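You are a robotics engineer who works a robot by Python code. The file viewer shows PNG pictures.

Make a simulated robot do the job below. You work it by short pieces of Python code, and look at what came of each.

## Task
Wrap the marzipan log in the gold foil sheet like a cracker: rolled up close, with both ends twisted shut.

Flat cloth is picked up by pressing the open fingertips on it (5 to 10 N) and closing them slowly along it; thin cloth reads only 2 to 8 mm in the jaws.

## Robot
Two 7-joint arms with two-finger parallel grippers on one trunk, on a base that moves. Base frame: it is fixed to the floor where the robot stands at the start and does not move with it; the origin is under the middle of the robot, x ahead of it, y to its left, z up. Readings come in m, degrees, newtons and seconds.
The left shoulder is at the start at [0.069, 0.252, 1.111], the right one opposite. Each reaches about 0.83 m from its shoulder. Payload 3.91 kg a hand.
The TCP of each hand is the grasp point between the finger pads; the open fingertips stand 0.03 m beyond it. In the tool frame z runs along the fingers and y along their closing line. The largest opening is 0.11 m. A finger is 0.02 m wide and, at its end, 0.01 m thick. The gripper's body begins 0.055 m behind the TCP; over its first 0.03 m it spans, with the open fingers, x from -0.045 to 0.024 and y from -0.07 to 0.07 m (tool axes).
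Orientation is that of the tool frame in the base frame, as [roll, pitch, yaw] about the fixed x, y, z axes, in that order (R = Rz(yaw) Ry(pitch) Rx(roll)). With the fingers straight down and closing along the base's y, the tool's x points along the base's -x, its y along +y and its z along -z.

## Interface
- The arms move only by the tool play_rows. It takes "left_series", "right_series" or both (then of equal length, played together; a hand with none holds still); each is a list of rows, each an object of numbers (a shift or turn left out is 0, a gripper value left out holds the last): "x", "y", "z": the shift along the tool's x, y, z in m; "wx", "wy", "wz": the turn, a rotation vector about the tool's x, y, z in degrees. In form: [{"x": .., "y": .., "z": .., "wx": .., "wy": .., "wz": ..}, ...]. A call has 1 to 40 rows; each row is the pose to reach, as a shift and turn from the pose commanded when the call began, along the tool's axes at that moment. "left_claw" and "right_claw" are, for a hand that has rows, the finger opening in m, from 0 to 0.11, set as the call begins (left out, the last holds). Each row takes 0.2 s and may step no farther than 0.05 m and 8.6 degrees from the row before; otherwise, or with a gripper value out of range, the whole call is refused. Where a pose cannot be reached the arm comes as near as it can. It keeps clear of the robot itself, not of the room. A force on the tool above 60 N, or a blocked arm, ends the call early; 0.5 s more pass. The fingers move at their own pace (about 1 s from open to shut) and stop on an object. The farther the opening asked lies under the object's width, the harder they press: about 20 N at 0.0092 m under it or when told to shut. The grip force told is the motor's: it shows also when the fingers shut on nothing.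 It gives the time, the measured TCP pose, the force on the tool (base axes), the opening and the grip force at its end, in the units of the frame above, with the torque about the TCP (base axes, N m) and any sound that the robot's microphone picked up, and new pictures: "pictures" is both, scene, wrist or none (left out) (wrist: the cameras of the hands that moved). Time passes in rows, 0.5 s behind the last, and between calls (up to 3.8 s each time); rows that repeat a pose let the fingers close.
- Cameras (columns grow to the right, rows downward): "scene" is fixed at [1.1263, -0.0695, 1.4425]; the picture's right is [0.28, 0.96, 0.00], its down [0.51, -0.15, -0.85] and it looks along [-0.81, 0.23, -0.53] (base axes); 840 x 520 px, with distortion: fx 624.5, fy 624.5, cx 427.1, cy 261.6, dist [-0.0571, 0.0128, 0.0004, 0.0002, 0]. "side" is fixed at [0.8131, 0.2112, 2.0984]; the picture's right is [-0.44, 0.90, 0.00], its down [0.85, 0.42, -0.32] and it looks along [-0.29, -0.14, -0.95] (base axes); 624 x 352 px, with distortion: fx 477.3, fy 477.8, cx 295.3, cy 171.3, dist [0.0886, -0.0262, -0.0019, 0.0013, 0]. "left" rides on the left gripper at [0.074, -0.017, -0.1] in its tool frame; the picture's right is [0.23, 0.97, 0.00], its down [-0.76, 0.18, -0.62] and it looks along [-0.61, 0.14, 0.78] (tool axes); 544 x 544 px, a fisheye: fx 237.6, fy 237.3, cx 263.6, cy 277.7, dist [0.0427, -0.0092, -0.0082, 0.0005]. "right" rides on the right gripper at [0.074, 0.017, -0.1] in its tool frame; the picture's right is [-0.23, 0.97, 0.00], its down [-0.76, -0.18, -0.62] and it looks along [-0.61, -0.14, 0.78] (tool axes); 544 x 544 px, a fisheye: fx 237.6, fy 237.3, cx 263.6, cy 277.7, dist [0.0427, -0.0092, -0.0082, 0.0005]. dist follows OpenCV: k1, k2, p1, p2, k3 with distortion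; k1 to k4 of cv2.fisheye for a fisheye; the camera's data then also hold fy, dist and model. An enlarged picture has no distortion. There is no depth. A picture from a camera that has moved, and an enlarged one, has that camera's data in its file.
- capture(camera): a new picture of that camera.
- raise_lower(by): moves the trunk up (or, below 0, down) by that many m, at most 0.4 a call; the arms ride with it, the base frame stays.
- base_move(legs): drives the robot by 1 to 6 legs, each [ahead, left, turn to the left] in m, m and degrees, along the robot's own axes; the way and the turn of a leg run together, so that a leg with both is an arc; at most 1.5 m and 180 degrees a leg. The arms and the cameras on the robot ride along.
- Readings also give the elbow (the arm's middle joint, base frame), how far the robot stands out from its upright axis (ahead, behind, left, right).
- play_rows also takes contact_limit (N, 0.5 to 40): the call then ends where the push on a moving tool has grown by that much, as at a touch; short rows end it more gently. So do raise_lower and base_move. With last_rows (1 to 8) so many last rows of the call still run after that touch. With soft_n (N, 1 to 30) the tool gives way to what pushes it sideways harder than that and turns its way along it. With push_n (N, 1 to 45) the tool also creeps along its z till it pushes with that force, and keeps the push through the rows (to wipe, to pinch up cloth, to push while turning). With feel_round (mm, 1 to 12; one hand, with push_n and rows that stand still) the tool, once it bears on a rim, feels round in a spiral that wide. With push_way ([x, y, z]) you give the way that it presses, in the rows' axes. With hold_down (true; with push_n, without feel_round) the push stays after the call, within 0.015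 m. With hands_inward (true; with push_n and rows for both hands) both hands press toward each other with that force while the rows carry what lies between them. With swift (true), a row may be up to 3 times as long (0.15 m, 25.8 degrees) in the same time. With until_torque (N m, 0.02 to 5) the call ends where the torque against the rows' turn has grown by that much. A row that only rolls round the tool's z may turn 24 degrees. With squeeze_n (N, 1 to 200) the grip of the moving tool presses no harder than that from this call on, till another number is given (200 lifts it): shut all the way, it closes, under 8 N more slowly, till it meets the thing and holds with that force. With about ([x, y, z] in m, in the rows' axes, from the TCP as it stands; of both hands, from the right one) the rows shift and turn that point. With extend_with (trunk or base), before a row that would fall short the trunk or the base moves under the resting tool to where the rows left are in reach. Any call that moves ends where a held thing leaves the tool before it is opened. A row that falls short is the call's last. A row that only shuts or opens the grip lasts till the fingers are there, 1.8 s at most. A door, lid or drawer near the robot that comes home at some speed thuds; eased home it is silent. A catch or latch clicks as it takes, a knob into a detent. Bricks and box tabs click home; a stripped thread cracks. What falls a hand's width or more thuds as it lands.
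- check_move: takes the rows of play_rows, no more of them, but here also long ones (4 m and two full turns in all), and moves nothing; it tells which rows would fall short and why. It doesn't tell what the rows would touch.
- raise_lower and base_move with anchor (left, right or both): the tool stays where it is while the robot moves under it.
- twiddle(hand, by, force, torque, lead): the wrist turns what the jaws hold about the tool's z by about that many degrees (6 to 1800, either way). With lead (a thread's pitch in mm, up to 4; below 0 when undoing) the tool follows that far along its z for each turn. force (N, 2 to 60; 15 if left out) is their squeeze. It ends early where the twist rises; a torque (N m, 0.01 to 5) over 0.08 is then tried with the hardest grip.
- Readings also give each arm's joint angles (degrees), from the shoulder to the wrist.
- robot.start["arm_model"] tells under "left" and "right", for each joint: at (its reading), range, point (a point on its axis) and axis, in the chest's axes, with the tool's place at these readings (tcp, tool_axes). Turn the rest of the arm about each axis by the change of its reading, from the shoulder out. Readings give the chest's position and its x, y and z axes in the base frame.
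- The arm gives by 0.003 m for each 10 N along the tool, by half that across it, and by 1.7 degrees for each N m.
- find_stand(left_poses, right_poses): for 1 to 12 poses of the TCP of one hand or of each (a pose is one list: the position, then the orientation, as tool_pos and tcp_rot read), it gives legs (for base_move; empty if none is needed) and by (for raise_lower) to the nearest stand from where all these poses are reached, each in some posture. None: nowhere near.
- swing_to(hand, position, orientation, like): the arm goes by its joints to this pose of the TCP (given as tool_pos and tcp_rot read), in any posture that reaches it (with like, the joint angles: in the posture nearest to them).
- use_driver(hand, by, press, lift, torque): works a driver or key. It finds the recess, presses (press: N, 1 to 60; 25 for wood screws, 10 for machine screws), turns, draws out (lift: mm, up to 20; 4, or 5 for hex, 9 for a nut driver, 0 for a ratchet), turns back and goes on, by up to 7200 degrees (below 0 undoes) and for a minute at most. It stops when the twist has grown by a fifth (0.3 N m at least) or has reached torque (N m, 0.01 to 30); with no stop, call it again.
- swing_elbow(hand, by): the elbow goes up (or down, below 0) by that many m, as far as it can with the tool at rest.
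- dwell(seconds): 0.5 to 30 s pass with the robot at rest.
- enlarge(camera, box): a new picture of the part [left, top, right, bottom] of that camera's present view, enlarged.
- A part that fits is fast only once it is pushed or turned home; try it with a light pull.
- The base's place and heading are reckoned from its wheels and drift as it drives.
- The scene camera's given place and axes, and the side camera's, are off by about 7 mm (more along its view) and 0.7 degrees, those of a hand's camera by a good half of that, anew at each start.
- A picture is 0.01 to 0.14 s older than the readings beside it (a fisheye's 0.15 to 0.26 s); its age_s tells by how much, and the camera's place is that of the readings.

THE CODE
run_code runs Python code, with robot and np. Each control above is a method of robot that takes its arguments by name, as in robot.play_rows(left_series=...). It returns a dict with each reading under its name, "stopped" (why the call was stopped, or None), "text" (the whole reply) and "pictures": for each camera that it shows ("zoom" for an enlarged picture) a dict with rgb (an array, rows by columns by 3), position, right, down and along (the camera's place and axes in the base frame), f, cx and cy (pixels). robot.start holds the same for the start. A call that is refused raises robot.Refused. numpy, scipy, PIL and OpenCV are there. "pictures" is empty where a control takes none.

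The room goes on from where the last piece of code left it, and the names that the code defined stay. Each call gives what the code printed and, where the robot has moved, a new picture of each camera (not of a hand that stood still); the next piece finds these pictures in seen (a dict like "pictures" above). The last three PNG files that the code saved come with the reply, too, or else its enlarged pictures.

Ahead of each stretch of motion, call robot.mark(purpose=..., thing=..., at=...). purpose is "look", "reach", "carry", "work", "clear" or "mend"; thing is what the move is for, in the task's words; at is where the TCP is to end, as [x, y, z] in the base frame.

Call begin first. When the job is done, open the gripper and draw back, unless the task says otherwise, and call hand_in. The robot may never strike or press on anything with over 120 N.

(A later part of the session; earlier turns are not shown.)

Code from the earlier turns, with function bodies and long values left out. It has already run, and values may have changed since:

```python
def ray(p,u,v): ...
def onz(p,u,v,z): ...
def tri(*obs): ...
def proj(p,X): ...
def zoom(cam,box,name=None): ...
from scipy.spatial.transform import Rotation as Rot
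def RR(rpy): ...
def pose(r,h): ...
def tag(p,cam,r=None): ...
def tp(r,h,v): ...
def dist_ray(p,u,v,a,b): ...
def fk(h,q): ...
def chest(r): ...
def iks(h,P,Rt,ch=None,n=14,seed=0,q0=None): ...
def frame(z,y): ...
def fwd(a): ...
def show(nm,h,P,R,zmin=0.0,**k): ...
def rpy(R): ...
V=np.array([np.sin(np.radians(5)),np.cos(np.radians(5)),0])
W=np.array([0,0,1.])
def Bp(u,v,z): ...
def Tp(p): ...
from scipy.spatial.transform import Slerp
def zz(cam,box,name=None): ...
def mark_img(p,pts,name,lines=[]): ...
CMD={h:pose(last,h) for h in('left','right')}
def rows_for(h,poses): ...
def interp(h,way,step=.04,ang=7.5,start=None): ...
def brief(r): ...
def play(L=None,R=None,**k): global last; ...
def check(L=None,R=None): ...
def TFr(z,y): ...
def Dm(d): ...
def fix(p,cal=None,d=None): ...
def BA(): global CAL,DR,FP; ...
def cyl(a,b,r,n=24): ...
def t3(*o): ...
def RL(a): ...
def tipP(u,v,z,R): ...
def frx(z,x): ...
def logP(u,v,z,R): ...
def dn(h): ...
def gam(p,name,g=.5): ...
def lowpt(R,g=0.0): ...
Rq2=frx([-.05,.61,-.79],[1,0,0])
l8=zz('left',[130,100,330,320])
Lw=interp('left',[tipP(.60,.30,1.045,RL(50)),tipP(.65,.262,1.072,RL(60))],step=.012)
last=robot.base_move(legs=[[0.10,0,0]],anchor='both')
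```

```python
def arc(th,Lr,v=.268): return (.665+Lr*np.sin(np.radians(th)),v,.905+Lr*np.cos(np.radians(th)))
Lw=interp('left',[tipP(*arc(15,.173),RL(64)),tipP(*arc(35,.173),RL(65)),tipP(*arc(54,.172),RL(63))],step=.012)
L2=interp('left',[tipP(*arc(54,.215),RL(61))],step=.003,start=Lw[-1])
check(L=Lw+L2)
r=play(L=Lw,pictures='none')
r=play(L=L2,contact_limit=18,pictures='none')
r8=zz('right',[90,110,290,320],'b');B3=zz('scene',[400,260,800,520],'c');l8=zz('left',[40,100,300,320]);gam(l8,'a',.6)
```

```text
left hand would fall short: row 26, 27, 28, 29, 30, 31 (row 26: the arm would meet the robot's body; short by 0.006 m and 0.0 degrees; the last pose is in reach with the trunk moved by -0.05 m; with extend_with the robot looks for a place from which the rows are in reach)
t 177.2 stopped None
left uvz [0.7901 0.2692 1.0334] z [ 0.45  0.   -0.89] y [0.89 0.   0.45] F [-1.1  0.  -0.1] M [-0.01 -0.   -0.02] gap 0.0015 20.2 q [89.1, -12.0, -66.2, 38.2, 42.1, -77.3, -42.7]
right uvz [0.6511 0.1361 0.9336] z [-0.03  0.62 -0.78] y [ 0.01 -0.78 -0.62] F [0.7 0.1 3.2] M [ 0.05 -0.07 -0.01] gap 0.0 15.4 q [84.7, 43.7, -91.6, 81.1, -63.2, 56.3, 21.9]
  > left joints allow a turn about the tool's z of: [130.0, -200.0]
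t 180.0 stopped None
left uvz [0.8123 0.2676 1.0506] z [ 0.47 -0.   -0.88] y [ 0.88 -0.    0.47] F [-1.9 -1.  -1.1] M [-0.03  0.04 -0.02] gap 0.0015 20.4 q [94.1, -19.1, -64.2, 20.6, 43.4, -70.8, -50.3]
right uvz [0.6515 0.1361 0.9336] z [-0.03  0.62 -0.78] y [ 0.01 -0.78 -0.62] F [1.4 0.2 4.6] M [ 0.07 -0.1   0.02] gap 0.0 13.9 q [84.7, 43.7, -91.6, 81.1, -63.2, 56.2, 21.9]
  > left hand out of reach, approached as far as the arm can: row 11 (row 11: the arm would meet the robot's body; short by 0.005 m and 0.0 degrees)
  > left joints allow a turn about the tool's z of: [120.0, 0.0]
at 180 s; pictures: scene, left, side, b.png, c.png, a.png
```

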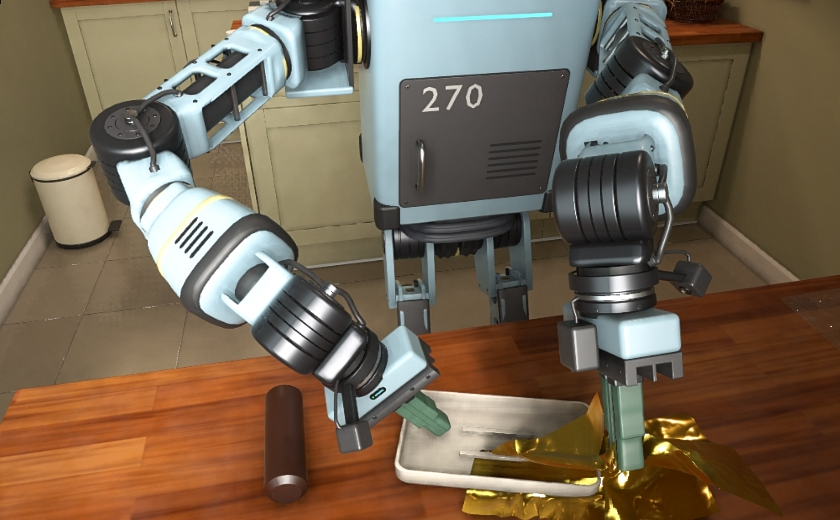

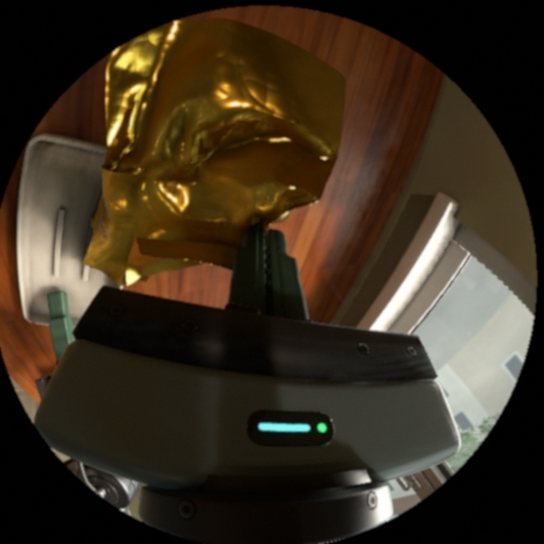

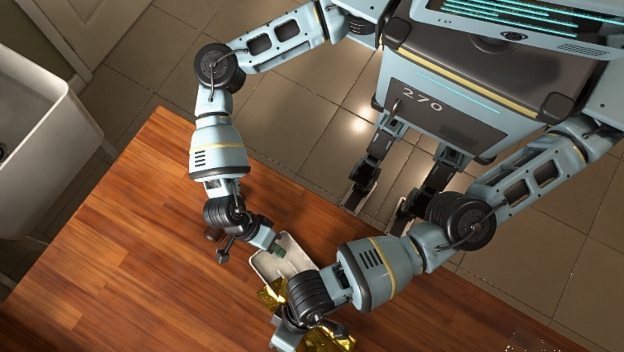

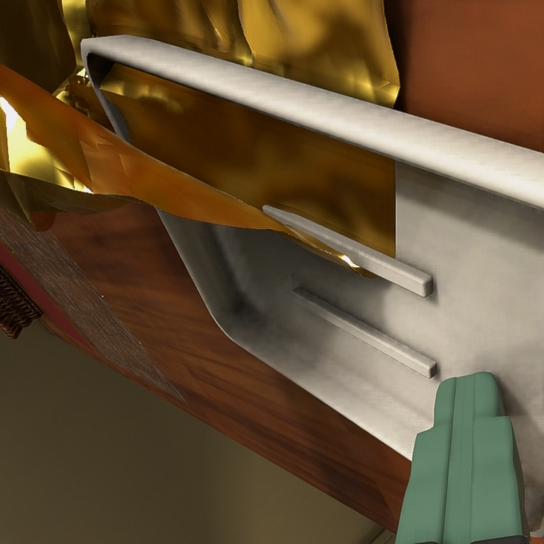

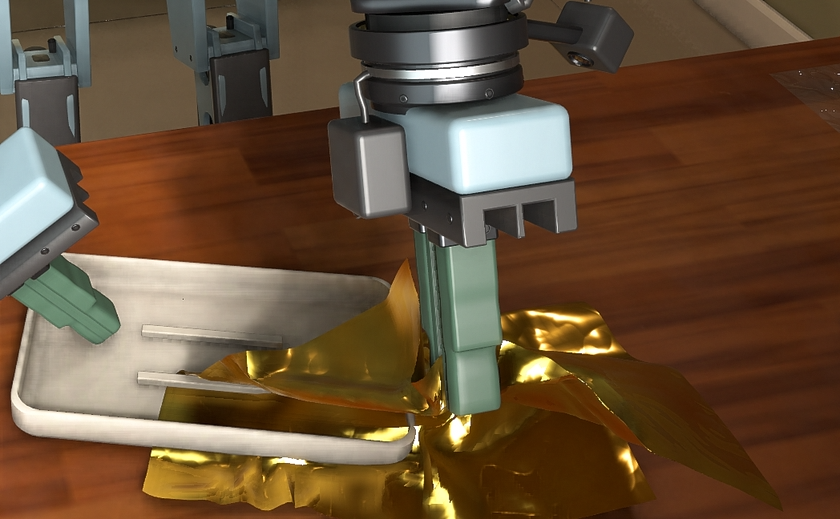

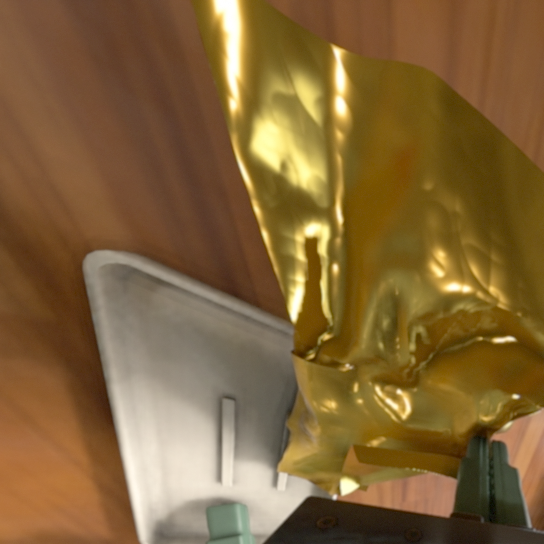

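```python
print('far rail',Tp(onz(fix(r8),428,277,.909)),Tp(onz(fix(r8),268,208,.909)))
print('near rail',Tp(onz(fix(r8),433,363,.909)),Tp(onz(fix(r8),297,287,.909)))
print('col1 hook',Tp(onz(fix(r8),375,277,.905)))
print('scene: far rail R',Tp(onz(fix(B3),139,374,.909)),'near rail',Tp(onz(fix(B3),143,327,.909)),Tp(onz(fix(B3),281,337,.909)))
print('left cam near rail',Tp(onz(fix(l8),228,400,.909)),Tp(onz(fix(l8),227,484,.909)))
print('fingertip scene',proj(fix(B3),tp(last,'left',[0,.0105,.03])),'seen (476,413)')
print(Tp(CMD['left'][0]),Tp(CMD['right'][0]))
```

```text
far rail [0.6943 0.1602 0.909 ] [0.7167 0.2336 0.909 ]
near rail [0.6633 0.1706 0.909 ] [0.6873 0.241  0.909 ]
col1 hook [0.6916 0.1914 0.905 ]
scene: far rail R [0.6876 0.1629 0.909 ] near rail [0.6554 0.1739 0.909 ] [0.6797 0.2485 0.909 ]
left cam near rail [0.683  0.2459 0.909 ] [0.6591 0.1741 0.909 ]
fingertip scene [484.2053 412.3425] seen (476,413)
[0.8123 0.2676 1.0506] [0.6476 0.1366 0.9332]
at 180 s; pictures: none, as the robot has not moved
```

```python
ut=np.array([.952,-.305,0]);vt=np.array([.305,.952,0])
Rq3=frx(.6*vt-.8*W,ut)
Pq3=Bp(.688,.211,.904)-lowpt(Rq3)
CMD['right']=pose(last,'right');p0,R0=CMD['right'];CMD['left']=pose(last,'left')
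Rw=interp('right',[(p0+[0,0,.018],R0,.01),(Pq3+[0,0,.016],Rq3,.02)])
Lw=interp('left',[tipP(.822,.27,.997,RL(60))],step=.005)
r=play(L=Lw,R=Rw,pictures='none')
r8=zz('right',[170,150,350,330],'b')
```

```text
t 182.3 stopped None
left uvz [0.8059 0.2723 1.0212] z [ 0.5   0.   -0.86] y [0.86 0.   0.5 ] F [-0.9 -0.5 -0.4] M [ 0.01  0.01 -0.03] gap 0.0015 20.2 q [88.6, -13.4, -66.6, 33.5, 39.8, -71.5, -43.7]
right uvz [0.6838 0.2004 0.9474] z [ 0.18  0.57 -0.8 ] y [-0.25 -0.76 -0.6 ] F [ 0.5  0.4 -0.1] M [-0.03  0.04  0.04] gap 0.0 14.9 q [90.4, 37.0, -97.8, 85.1, -77.8, 42.1, 56.8]
  > left joints allow a turn about the tool's z of: [130.0, -210.0]
  > right joints allow a turn about the tool's z of: [160.0, -230.0]
at 183 s; pictures: scene, right, left, side, b.png
```

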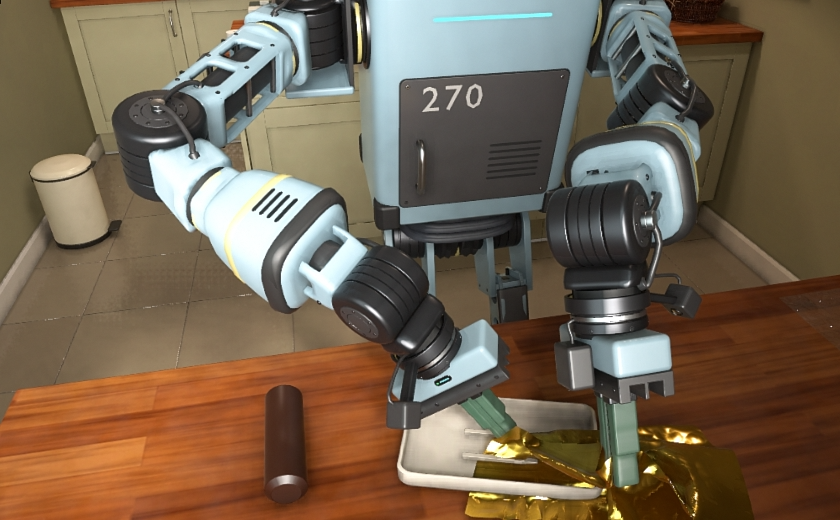

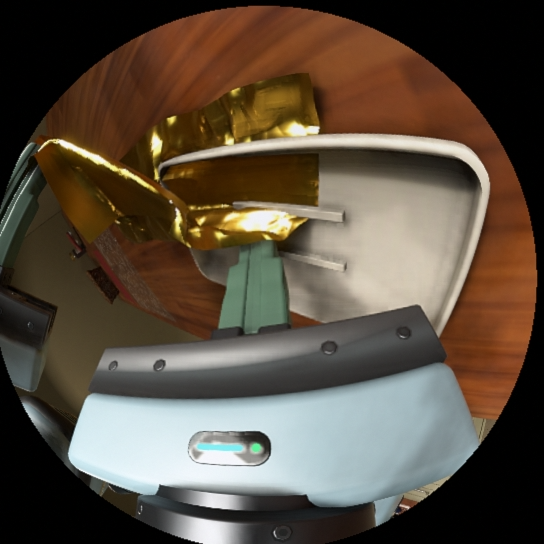

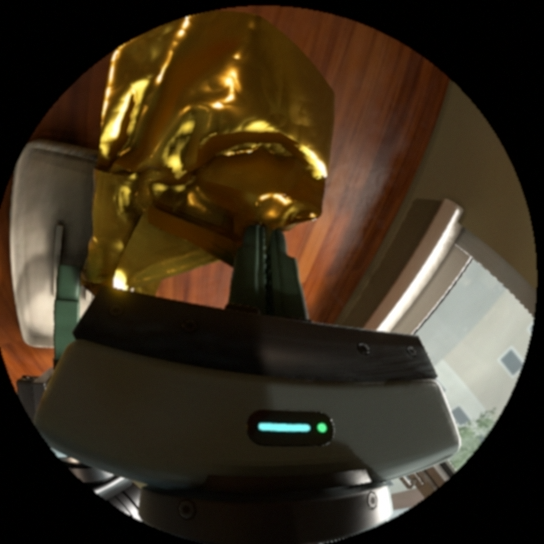

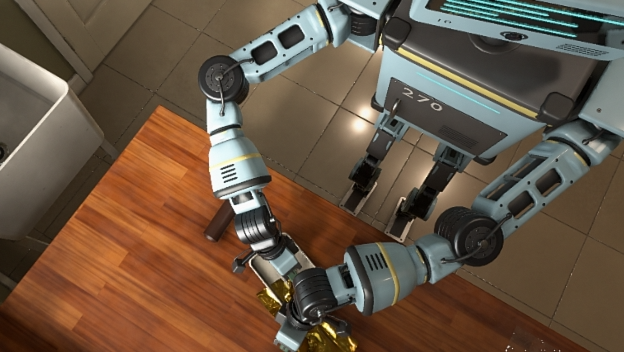

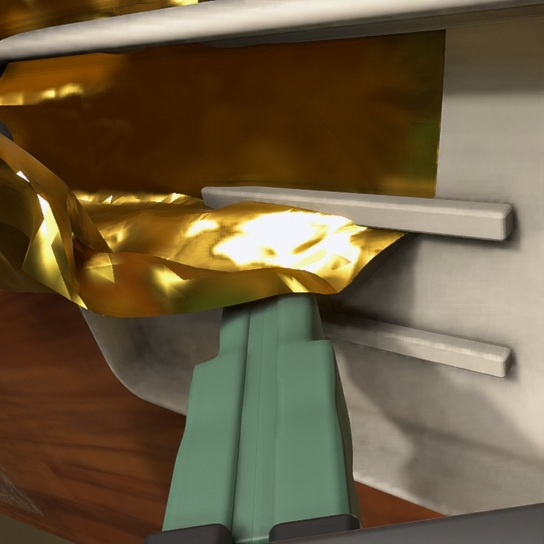

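```python
r=play(L=interp('left',[tipP(.826,.27,1.014,RL(59))],step=.005),pictures='none')
Pq3=Bp(.686,.212,.904)-lowpt(Rq3)
r=play(R=interp('right',[(Pq3-[0,0,.008],Rq3)],step=.003),contact_limit=5,pictures='none')
print(Tp(last['right_tool_pos']+lowpt(Rq3)))
r8=zz('right',[170,150,350,330],'b')
```

```text
t 189.2 stopped None
left uvz [0.8113 0.271  1.04  ] z [ 0.52 -0.   -0.86] y [0.86 0.   0.52] F [-0.8  0.8  0.3] M [0.01 0.03 0.  ] gap 0.0015 19.9 q [90.1, -13.5, -65.9, 33.3, 39.8, -71.9, -44.1]
right uvz [0.6838 0.2003 0.9473] z [ 0.18  0.57 -0.8 ] y [-0.25 -0.76 -0.6 ] F [ 0.5  0.5 -1.3] M [ 0.01 -0.05  0.01] gap 0.0 14.2 q [90.4, 37.0, -97.8, 85.1, -77.8, 42.1, 56.7]
  > left joints allow a turn about the tool's z of: [130.0, -210.0]
t 191.8 stopped stopped in row 7 (right hand): the force on the tool changed by as much as was asked; the commanded pose now lies on the row's line, as far along as the tool got
left uvz [0.8111 0.271  1.0398] z [ 0.52 -0.01 -0.86] y [0.86 0.   0.52] F [ 0.5 -0.7  0.1] M [ 0.   -0.04 -0.01] gap 0.0015 20.2 q [90.1, -13.5, -65.9, 33.3, 39.8, -71.9, -44.1]
right uvz [0.6814 0.2024 0.9342] z [ 0.18  0.57 -0.8 ] y [-0.25 -0.76 -0.6 ] F [-0.6  0.8  0. ] M [ 0.01 -0.03  0.01] gap 0.0 14.7 q [89.0, 36.7, -97.9, 84.4, -78.2, 41.1, 56.1]
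  > right joints allow a turn about the tool's z of: [120.0, -230.0]
  > stopped in row 7 (right hand): the force on the tool changed by as much as was asked; the commanded pose now lies on the row's line, as far along as the tool got
[0.6844 0.2119 0.9042]
at 193 s; pictures: scene, right, left, side, b.png
```

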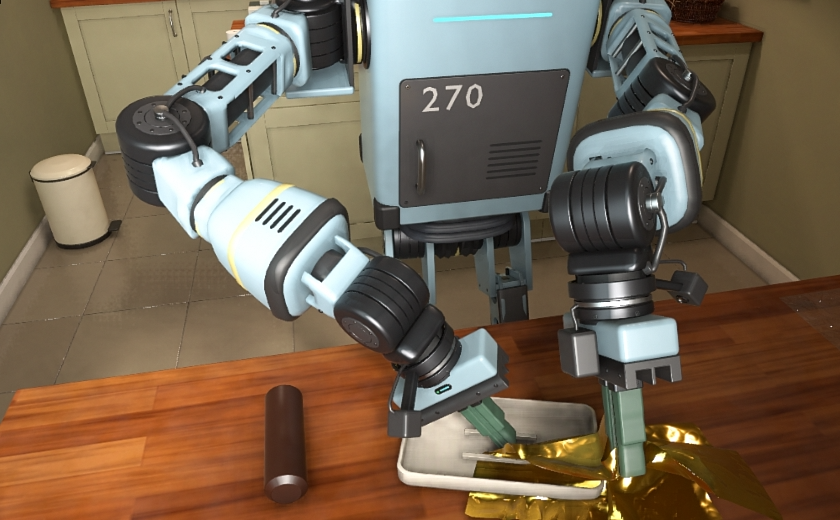

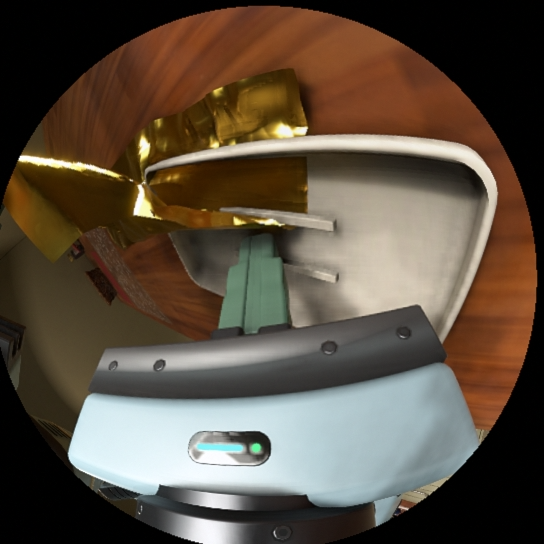

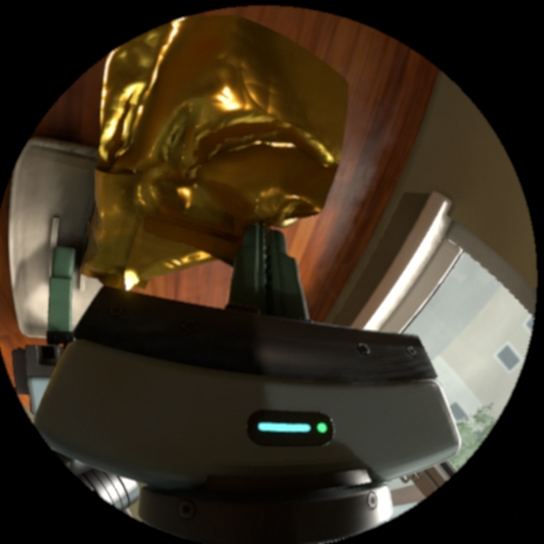

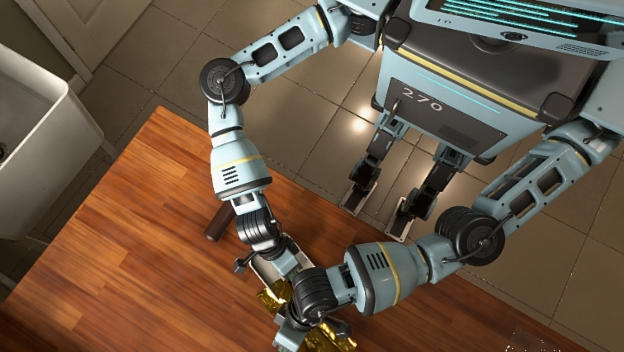

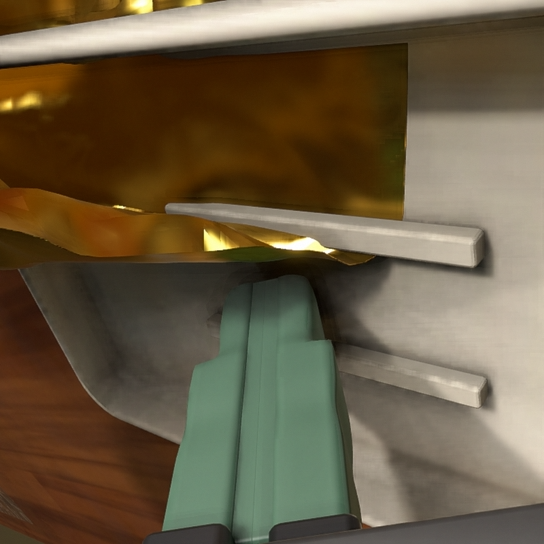

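```python
p0,R0=CMD['right']
r=play(R=interp('right',[(p0-[0,0,.005],R0)],step=.0025),pictures='none')
CMD['right']=(p0-[0,0,.005],R0)
pr=CMD['right'][0]
Rw=interp('right',[(pr+.034*Bp(-.91,-.42,0),R0)],step=.003)
r=play(L=interp('left',[tipP(.826,.27,1.0,RL(59))],step=.003),R=Rw,pictures='none');CMD['right']=Rw[-1]
r8=zz('right',[130,130,350,330],'b')
```

```text
t 197.8 stopped None
left uvz [0.8108 0.2718 1.0389] z [ 0.52 -0.   -0.86] y [0.86 0.   0.52] F [-0.7  0.4 -0.4] M [0.02 0.   0.01] gap 0.0015 20.2 q [90.0, -13.5, -65.9, 33.2, 39.8, -71.8, -44.2]
right uvz [0.6814 0.2022 0.9339] z [ 0.18  0.58 -0.8 ] y [-0.25 -0.76 -0.6 ] F [-2.   0.1  7.7] M [0.14 0.07 0.05] gap 0.0 14.7 q [88.7, 36.7, -97.7, 84.2, -78.0, 40.9, 55.5]
  > right joints allow a turn about the tool's z of: [160.0, -220.0]
t 201.0 stopped None
left uvz [0.8098 0.2688 1.0243] z [ 0.51 -0.01 -0.86] y [ 0.86 -0.    0.51] F [-5.2 -1.5 -2.4] M [-0.08  0.2  -0.05] gap 0.0015 20.0 q [88.9, -14.0, -66.1, 32.1, 39.5, -70.6, -44.4]
right uvz [0.6546 0.1879 0.9344] z [ 0.19  0.58 -0.79] y [-0.24 -0.76 -0.61] F [7.1 2.2 6.3] M [ 0.12 -0.14 -0.05] gap 0.0 15.0 q [89.1, 41.8, -99.2, 92.3, -82.1, 38.6, 60.0]
  > left joints allow a turn about the tool's z of: [130.0, -190.0]
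  > right joints allow a turn about the tool's z of: [160.0, -230.0]
at 201 s; pictures: scene, right, left, side, b.png
```

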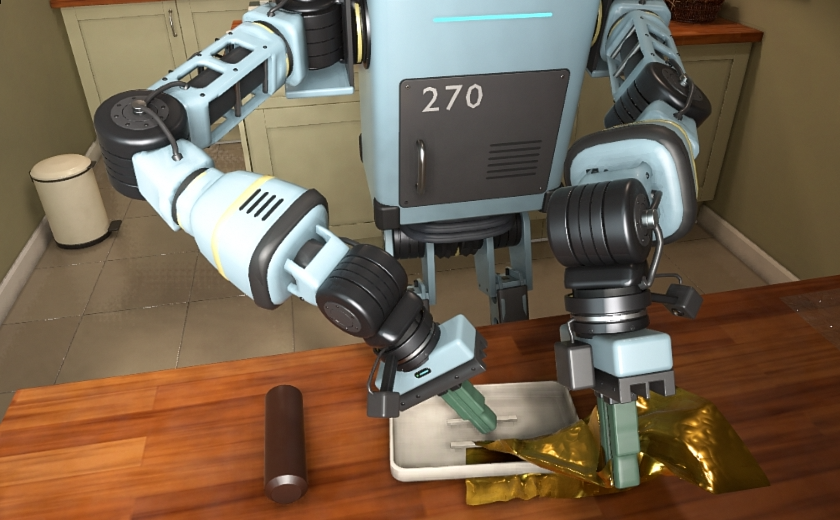

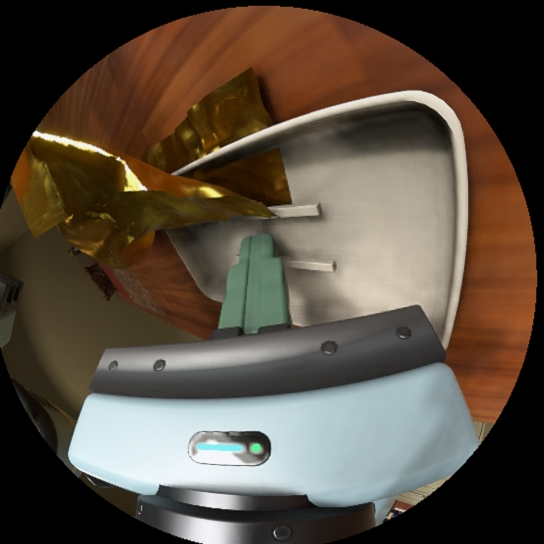

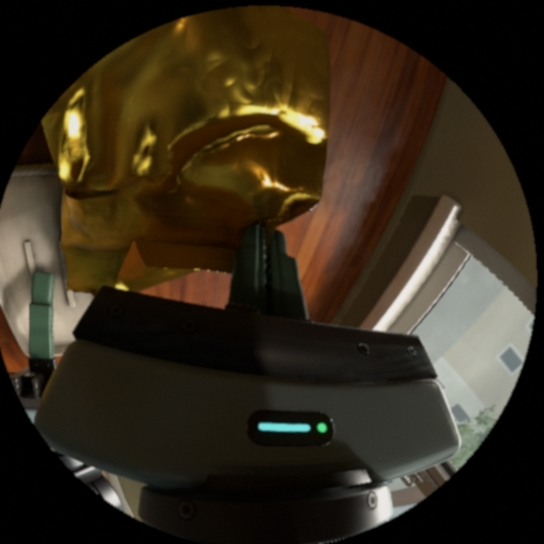

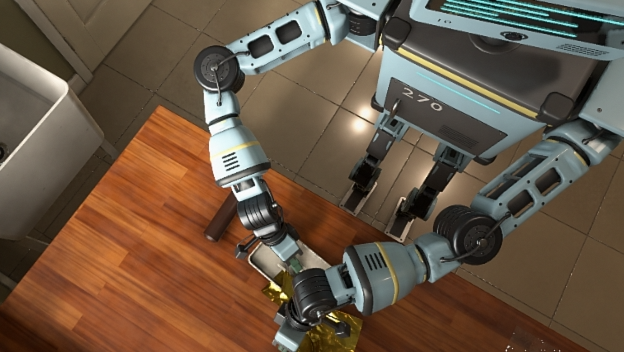

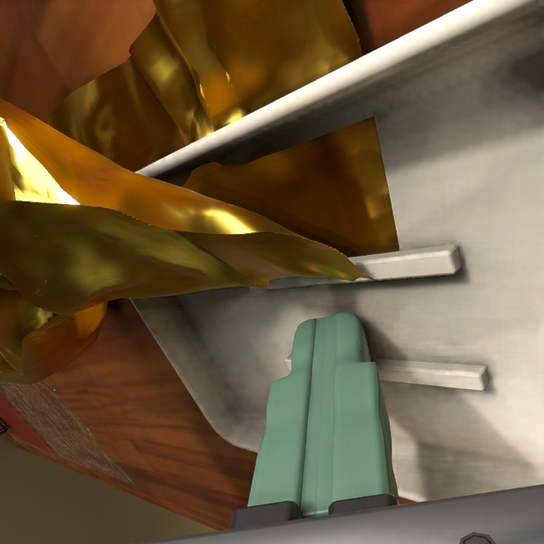

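```python
pr,R0=CMD['right']
Rw=interp('right',[(pr-[0,0,.005],R0),(pr-[0,0,.005]+.016*Bp(-.95,-.3,0),R0)],step=.002)
r=play(R=Rw,pictures='none');CMD['right']=Rw[-1]
r8=zz('right',[130,130,350,330],'b');l8=zz('left',[20,190,140,320]);gam(l8,'a',.6)
```

```text
t 203.5 stopped None
left uvz [0.8057 0.2673 1.022 ] z [ 0.5  -0.01 -0.87] y [ 0.87 -0.    0.5 ] F [-14.6  -5.2  -7.7] M [-0.06  0.51 -0.19] gap 0.0016 19.6 q [88.8, -14.2, -65.9, 32.1, 40.1, -71.0, -44.9]
right uvz [0.6428 0.1846 0.9348] z [ 0.21  0.58 -0.78] y [-0.24 -0.75 -0.62] F [15.2  6.3 12.4] M [ 0.34 -0.38 -0.23] gap 0.0 14.4 q [89.0, 44.2, -99.8, 96.1, -84.9, 36.6, 62.5]
  > right joints allow a turn about the tool's z of: [110.0, -230.0]
at 204 s; pictures: scene, right, left, side, b.png, a.png
```

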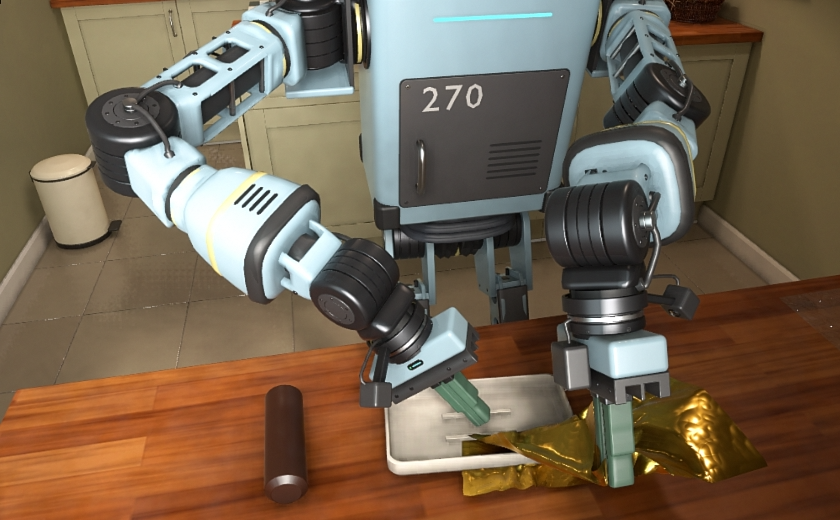

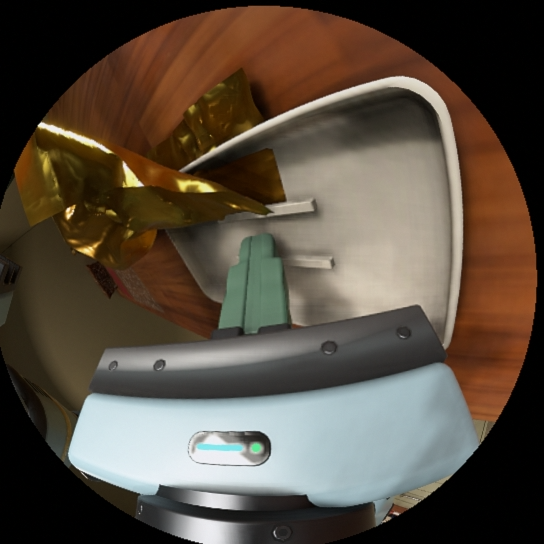

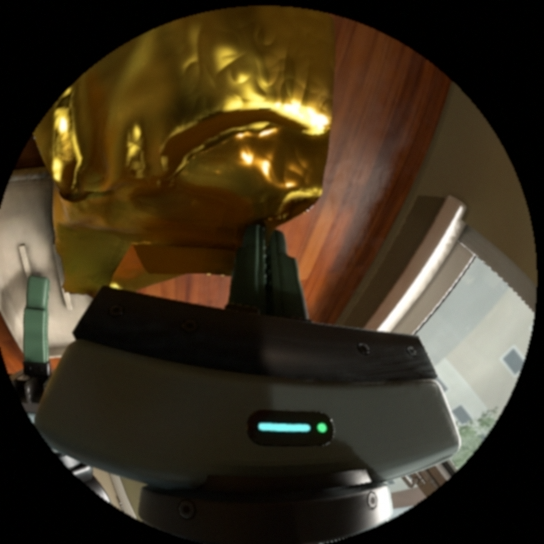

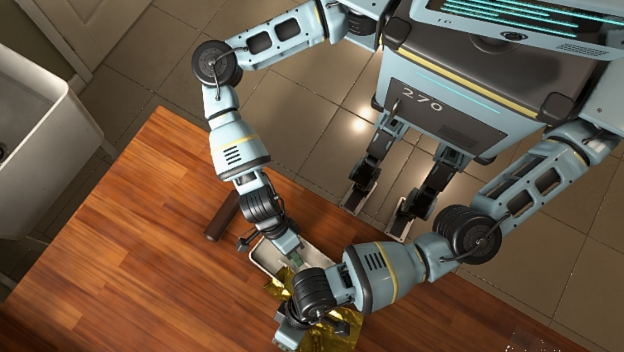

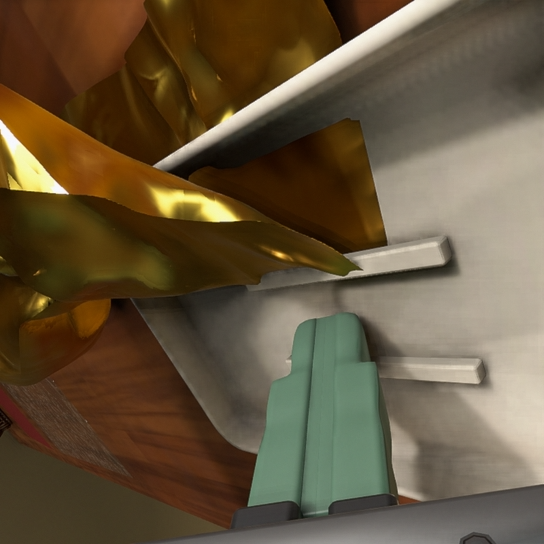

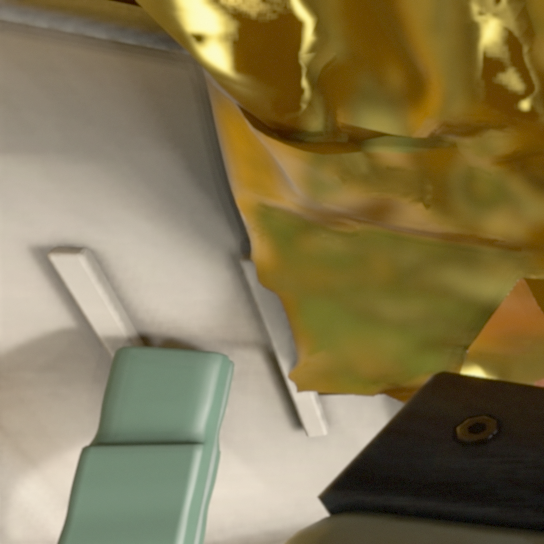

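```python
CMD['left']=tipP(.826,.27,1.0,RL(59))
pr,R0=CMD['right']
Lw=interp('left',[tipP(*arc(45,.185,.275),RL(62)),tipP(*arc(28,.19,.28),RL(66)),tipP(*arc(10,.195,.28),RL(68))],step=.008)
Rw=interp('right',[(pr+Bp(.006,.002,-.006),R0)],step=.0006)
r=play(L=Lw,R=Rw,pictures='none');CMD['right']=Rw[-1];CMD['left']=Lw[-1]
r8=zz('right',[130,130,350,330],'b');l8=zz('left',[80,130,230,300]);gam(l8,'a',.6)
```

```text
t 208.4 stopped None
left uvz [0.6868 0.2795 1.1127] z [ 0.36 -0.   -0.93] y [ 0.93 -0.    0.36] F [ -2.4  -7.2 -23.9] M [-0.02  0.36 -0.1 ] gap 0.0015 19.7 q [87.6, -1.2, -60.6, 75.0, 46.9, -104.1, -29.3]
right uvz [0.6468 0.1885 0.936 ] z [ 0.2   0.59 -0.78] y [-0.23 -0.75 -0.63] F [ 3.1  5.9 26.7] M [ 0.41 -0.46  0.09] gap 0.0 14.4 q [88.5, 43.3, -99.0, 94.8, -83.4, 36.8, 60.3]
  > left joints allow a turn about the tool's z of: [150.0, -220.0]
  > right joints allow a turn about the tool's z of: [160.0, -230.0]
at 209 s; pictures: scene, right, left, side, b.png, a.png
```

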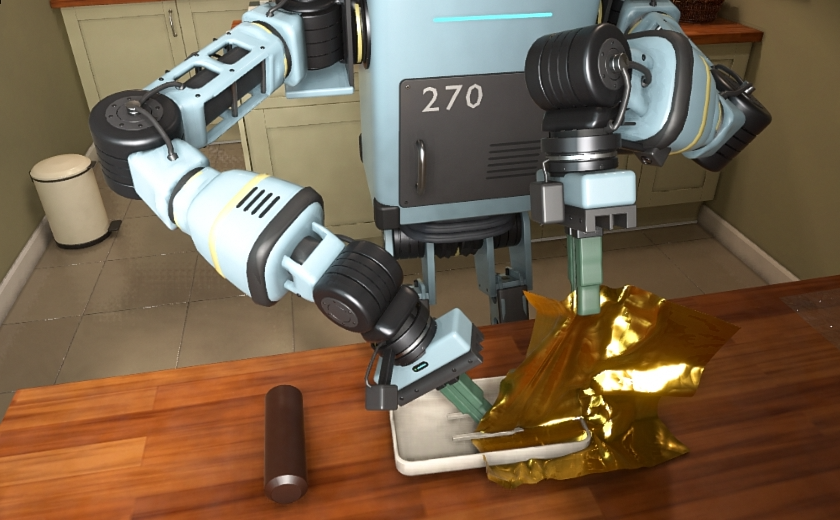

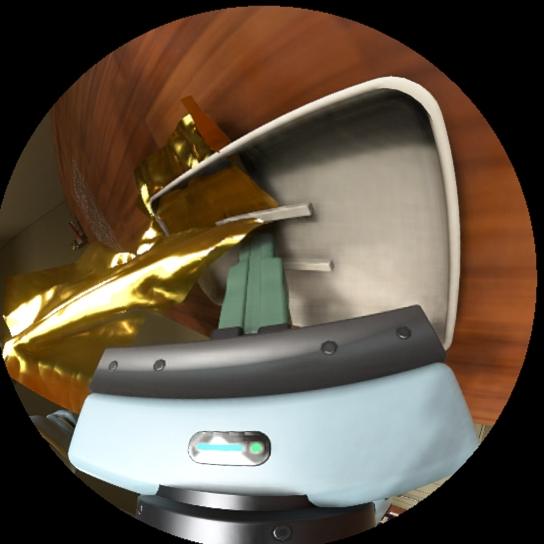

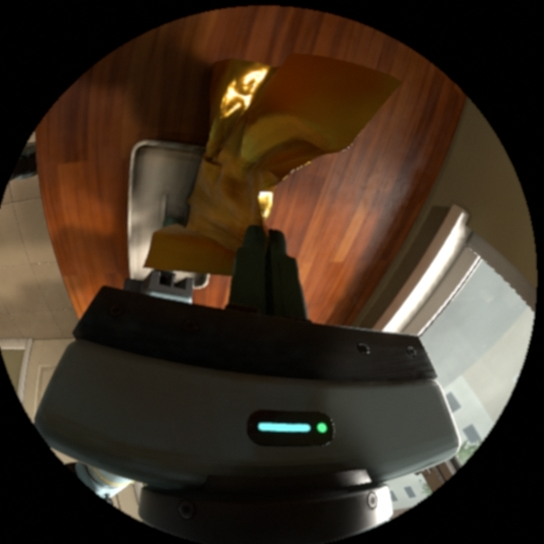

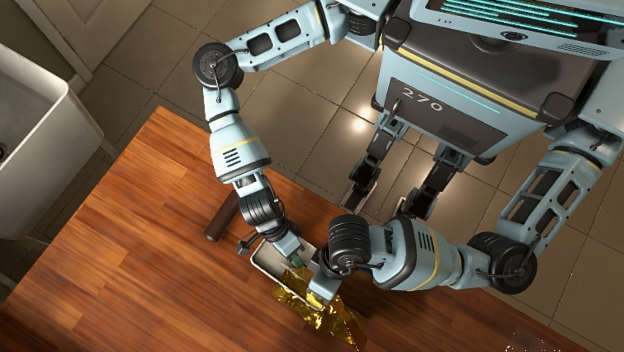

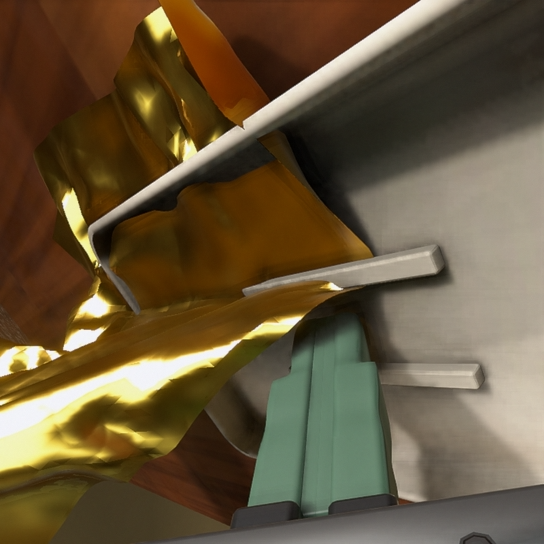

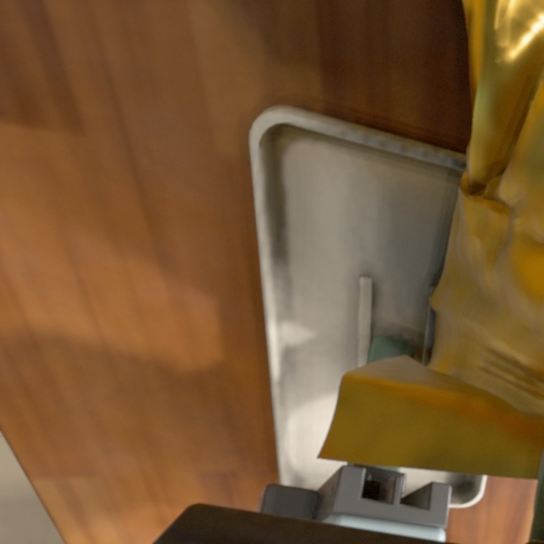

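```python
pr,R0=CMD['right']
Lw=interp('left',[tipP(.685,.272,1.08,RL(70)),tipP(.635,.268,1.073,RL(72))],step=.008)
Rw=interp('right',[(pr+Bp(0,0,.010),R0)],step=.0012)
r=play(L=Lw,R=Rw,pictures='none');CMD['right']=Rw[-1];CMD['left']=Lw[-1]
r=play(L=[CMD['left']]*3,left_claw=.02,pictures='none')
B3=zz('scene',[440,250,760,510],'c');d8=zz('side',[270,215,450,352],'a');l8=zz('left',[140,10,400,270],'b')
```

```text
t 211.7 stopped None
left uvz [0.6263 0.27   1.1028] z [ 0.31 -0.   -0.95] y [ 0.95 -0.    0.31] F [ 0.4  0.7 -0.3] M [-0.02 -0.02  0.04] gap 0.0015 20.2 q [91.0, 2.6, -70.4, 86.4, 59.4, -103.9, -15.3]
right uvz [0.644  0.1858 0.9333] z [ 0.18  0.58 -0.8 ] y [-0.25 -0.76 -0.6 ] F [0.8 2.1 8.6] M [ 0.09 -0.02 -0.03] gap 0.0 15.0 q [88.8, 43.2, -99.5, 94.7, -83.4, 38.3, 61.3]
  > left joints allow a turn about the tool's z of: [160.0, -190.0]
  > right joints allow a turn about the tool's z of: [160.0, -230.0]
t 212.9 stopped None
left uvz [0.6258 0.2703 1.1031] z [ 0.31 -0.   -0.95] y [ 0.95 -0.    0.31] F [-0.5 -0.4  0.6] M [ 0.01 -0.03  0.02] gap 0.0197 0.1 q [91.0, 2.6, -70.4, 86.6, 59.3, -103.9, -15.2]
right uvz [0.644  0.1858 0.9333] z [ 0.18  0.58 -0.8 ] y [-0.25 -0.76 -0.6 ] F [0.1 1.7 8.1] M [ 0.1  -0.09 -0.01] gap 0.0 14.2 q [88.8, 43.2, -99.5, 94.7, -83.4, 38.3, 61.3]
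  > left_mean force: [-0.18, -0.11, 0.03]
  > right_mean force: [0.81, 1.16, 7.94]
  > left joints allow a turn about the tool's z of: [160.0, -190.0]
at 213 s; pictures: scene, right, left, side, c.png, a.png, b.png
```

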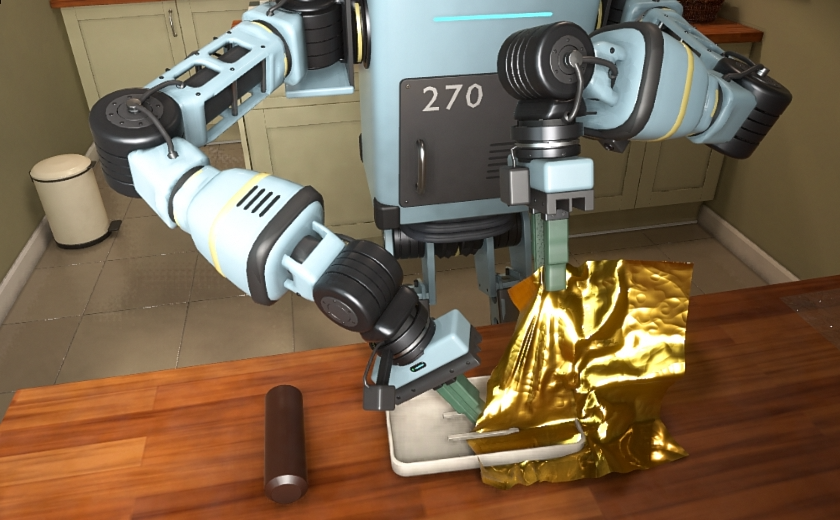

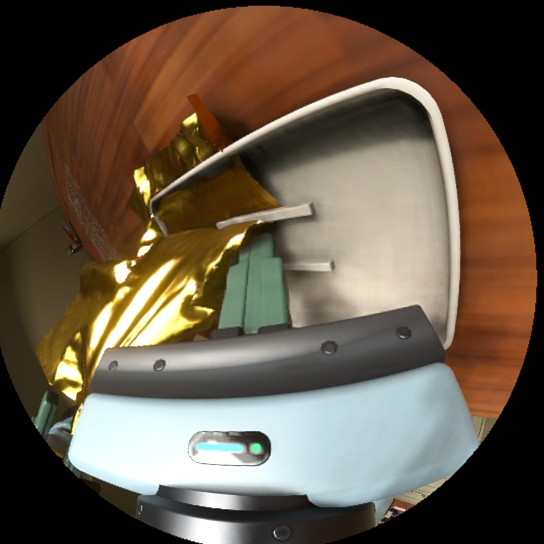

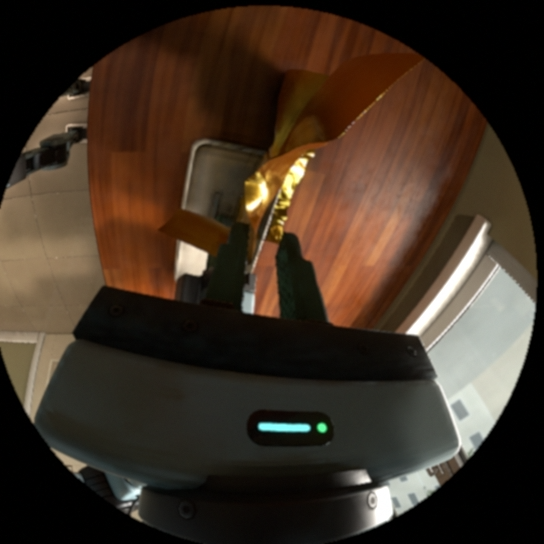

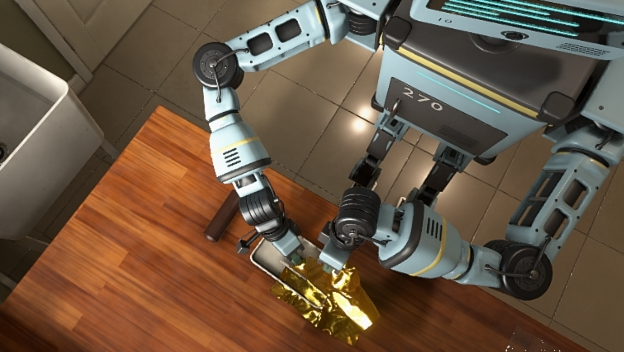

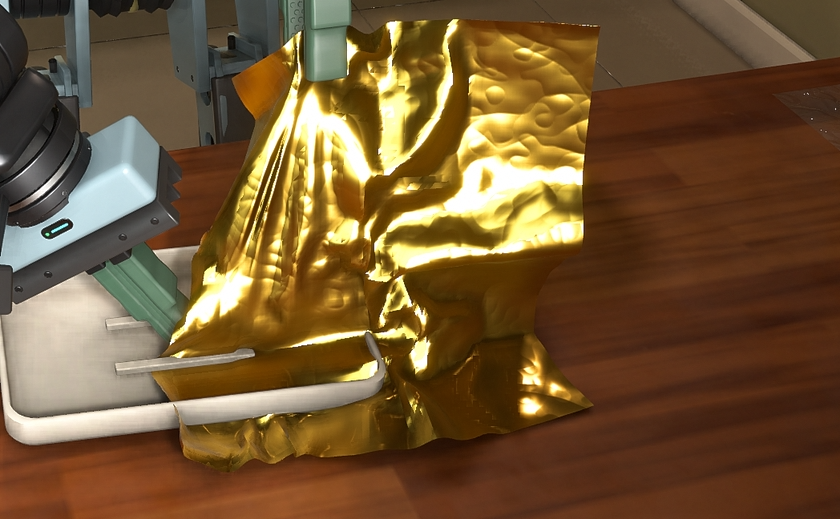

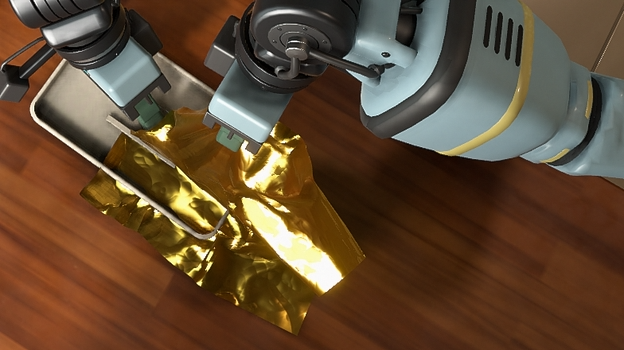

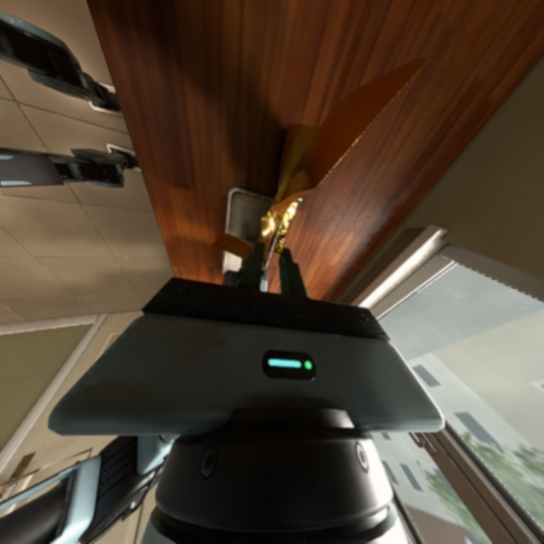

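```python
print('far left',t3((B3,593,406),(d8,296,336)))
print('near left',t3((B3,599,25),(d8,366,257),(l8,424,60)))
print('kink',t3((B3,584,243),(d8,322,294)))
l9=zz('left',[250,30,440,190],'b');gam(l9,'b',.6)
B4=zz('scene',[570,350,720,480],'a');gam(B4,'a',.7)
print('rail end',t3((B3,253,352),(d8,175,168)),Tp(onz(fix(B3),253,352,.909)),Tp(onz(fix(B3),116,364,.909)))
print('tips',proj(fix(B3),tp(last,'left',[0,.02,.03])),'seen (327,80)')
```

```text
far left (array([0.7455, 0.4036, 0.9051]), [0.0004, 0.0004])
near left (array([0.6755, 0.399 , 1.1065]), [0.0025, 0.0029, 0.0046])
kink (array([0.7089, 0.3982, 0.993 ]), [0.0006, 0.0006])
rail end (array([0.6737, 0.234 , 0.9107]), [0.0012, 0.0012]) [0.6716 0.2337 0.909 ] [0.6631 0.1554 0.909 ]
tips [334.396   80.2071] seen (327,80)
at 213 s; pictures: b.png, a.png
```

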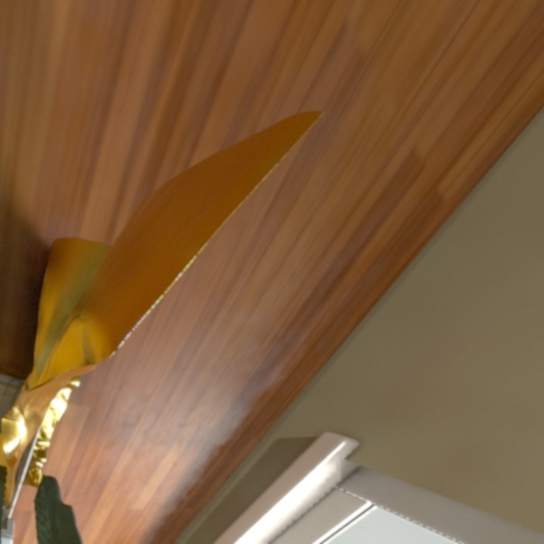

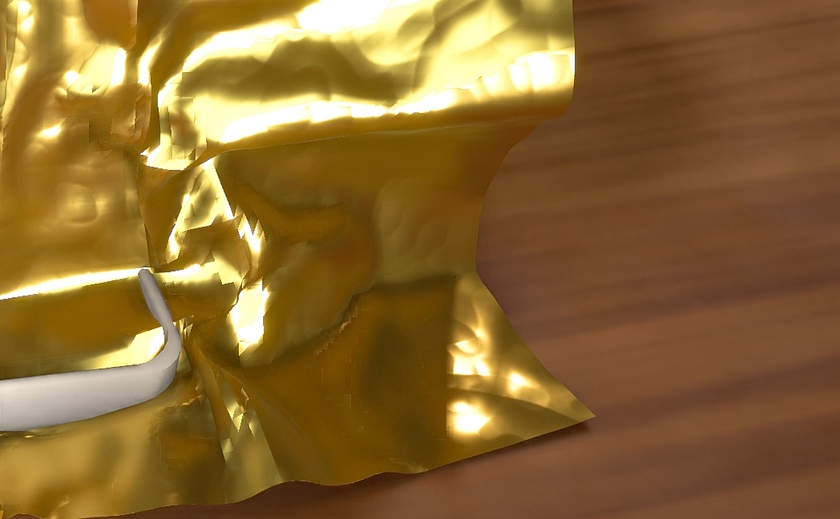

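```python
def onv(p,u,v,vv):
    o,d=ray(fix(p),u,v);t=(vv-o@V)/(d@V);return Tp(o+t*d)
print('fold',t3((B4,476,272),(l9,55,240)),[onv(B4,*q,.392) for q in[(476,272),(480,210),(505,155),(540,125)]])
Rl=TFr([0,-.707,-.707],[1,0,0])
p0,R0=CMD['left']
Lw=interp('left',[(p0-.05*R0[:,2],R0,.025),tipP(.64,.40,1.15,Slerp([0,1],Rot.from_matrix([R0,Rl]))(.45).as_matrix())+(.04,),tipP(.66,.46,1.09,Slerp([0,1],Rot.from_matrix([R0,Rl]))(.75).as_matrix())+(.04,),tipP(.675,.44,.975,Rl)+(.03,)])
c=check(L=Lw+[tipP(.675,.37,.945,Rl),tipP(.675,.50,.965,Rl)])
robot.mark(purpose='mend',thing='gold foil sheet, caught on the tray rail',at=list(map(float,tipP(.675,.37,.945,Rl)[0])))
if 'every row' in c['text']:
    r=play(L=Lw,left_claw=.036,pictures='none')
    B4=zz('scene',[520,310,760,490],'a');l9=zz('left',[130,90,400,320],'b')
```

```text
fold (array([0.6902, 0.3996, 0.9052]), [0.0, 0.0]) [array([0.6992, 0.392 , 0.9163]), array([0.694 , 0.392 , 0.9358]), array([0.6977, 0.392 , 0.9607]), array([0.7075, 0.392 , 0.9811])]
every row is in reach
t 216.5 stopped None
left uvz [0.6763 0.4603 0.9975] z [ 0.   -0.71 -0.7 ] y [1. 0. 0.] F [-0.1 -0.6  0.9] M [-0.03  0.01  0.03] gap 0.0358 0.2 q [67.2, 34.8, -52.4, 79.1, 97.9, -74.3, -59.9]
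right uvz [0.6438 0.1853 0.9334] z [ 0.18  0.57 -0.8 ] y [-0.25 -0.76 -0.6 ] F [1.  0.1 8.3] M [ 0.11 -0.06  0.05] gap 0.0 15.0 q [88.9, 43.3, -99.5, 94.7, -83.4, 38.5, 61.2]
  > left joints allow a turn about the tool's z of: [110.0, -230.0]
at 216 s; pictures: scene, left, side, a.png, b.png
```

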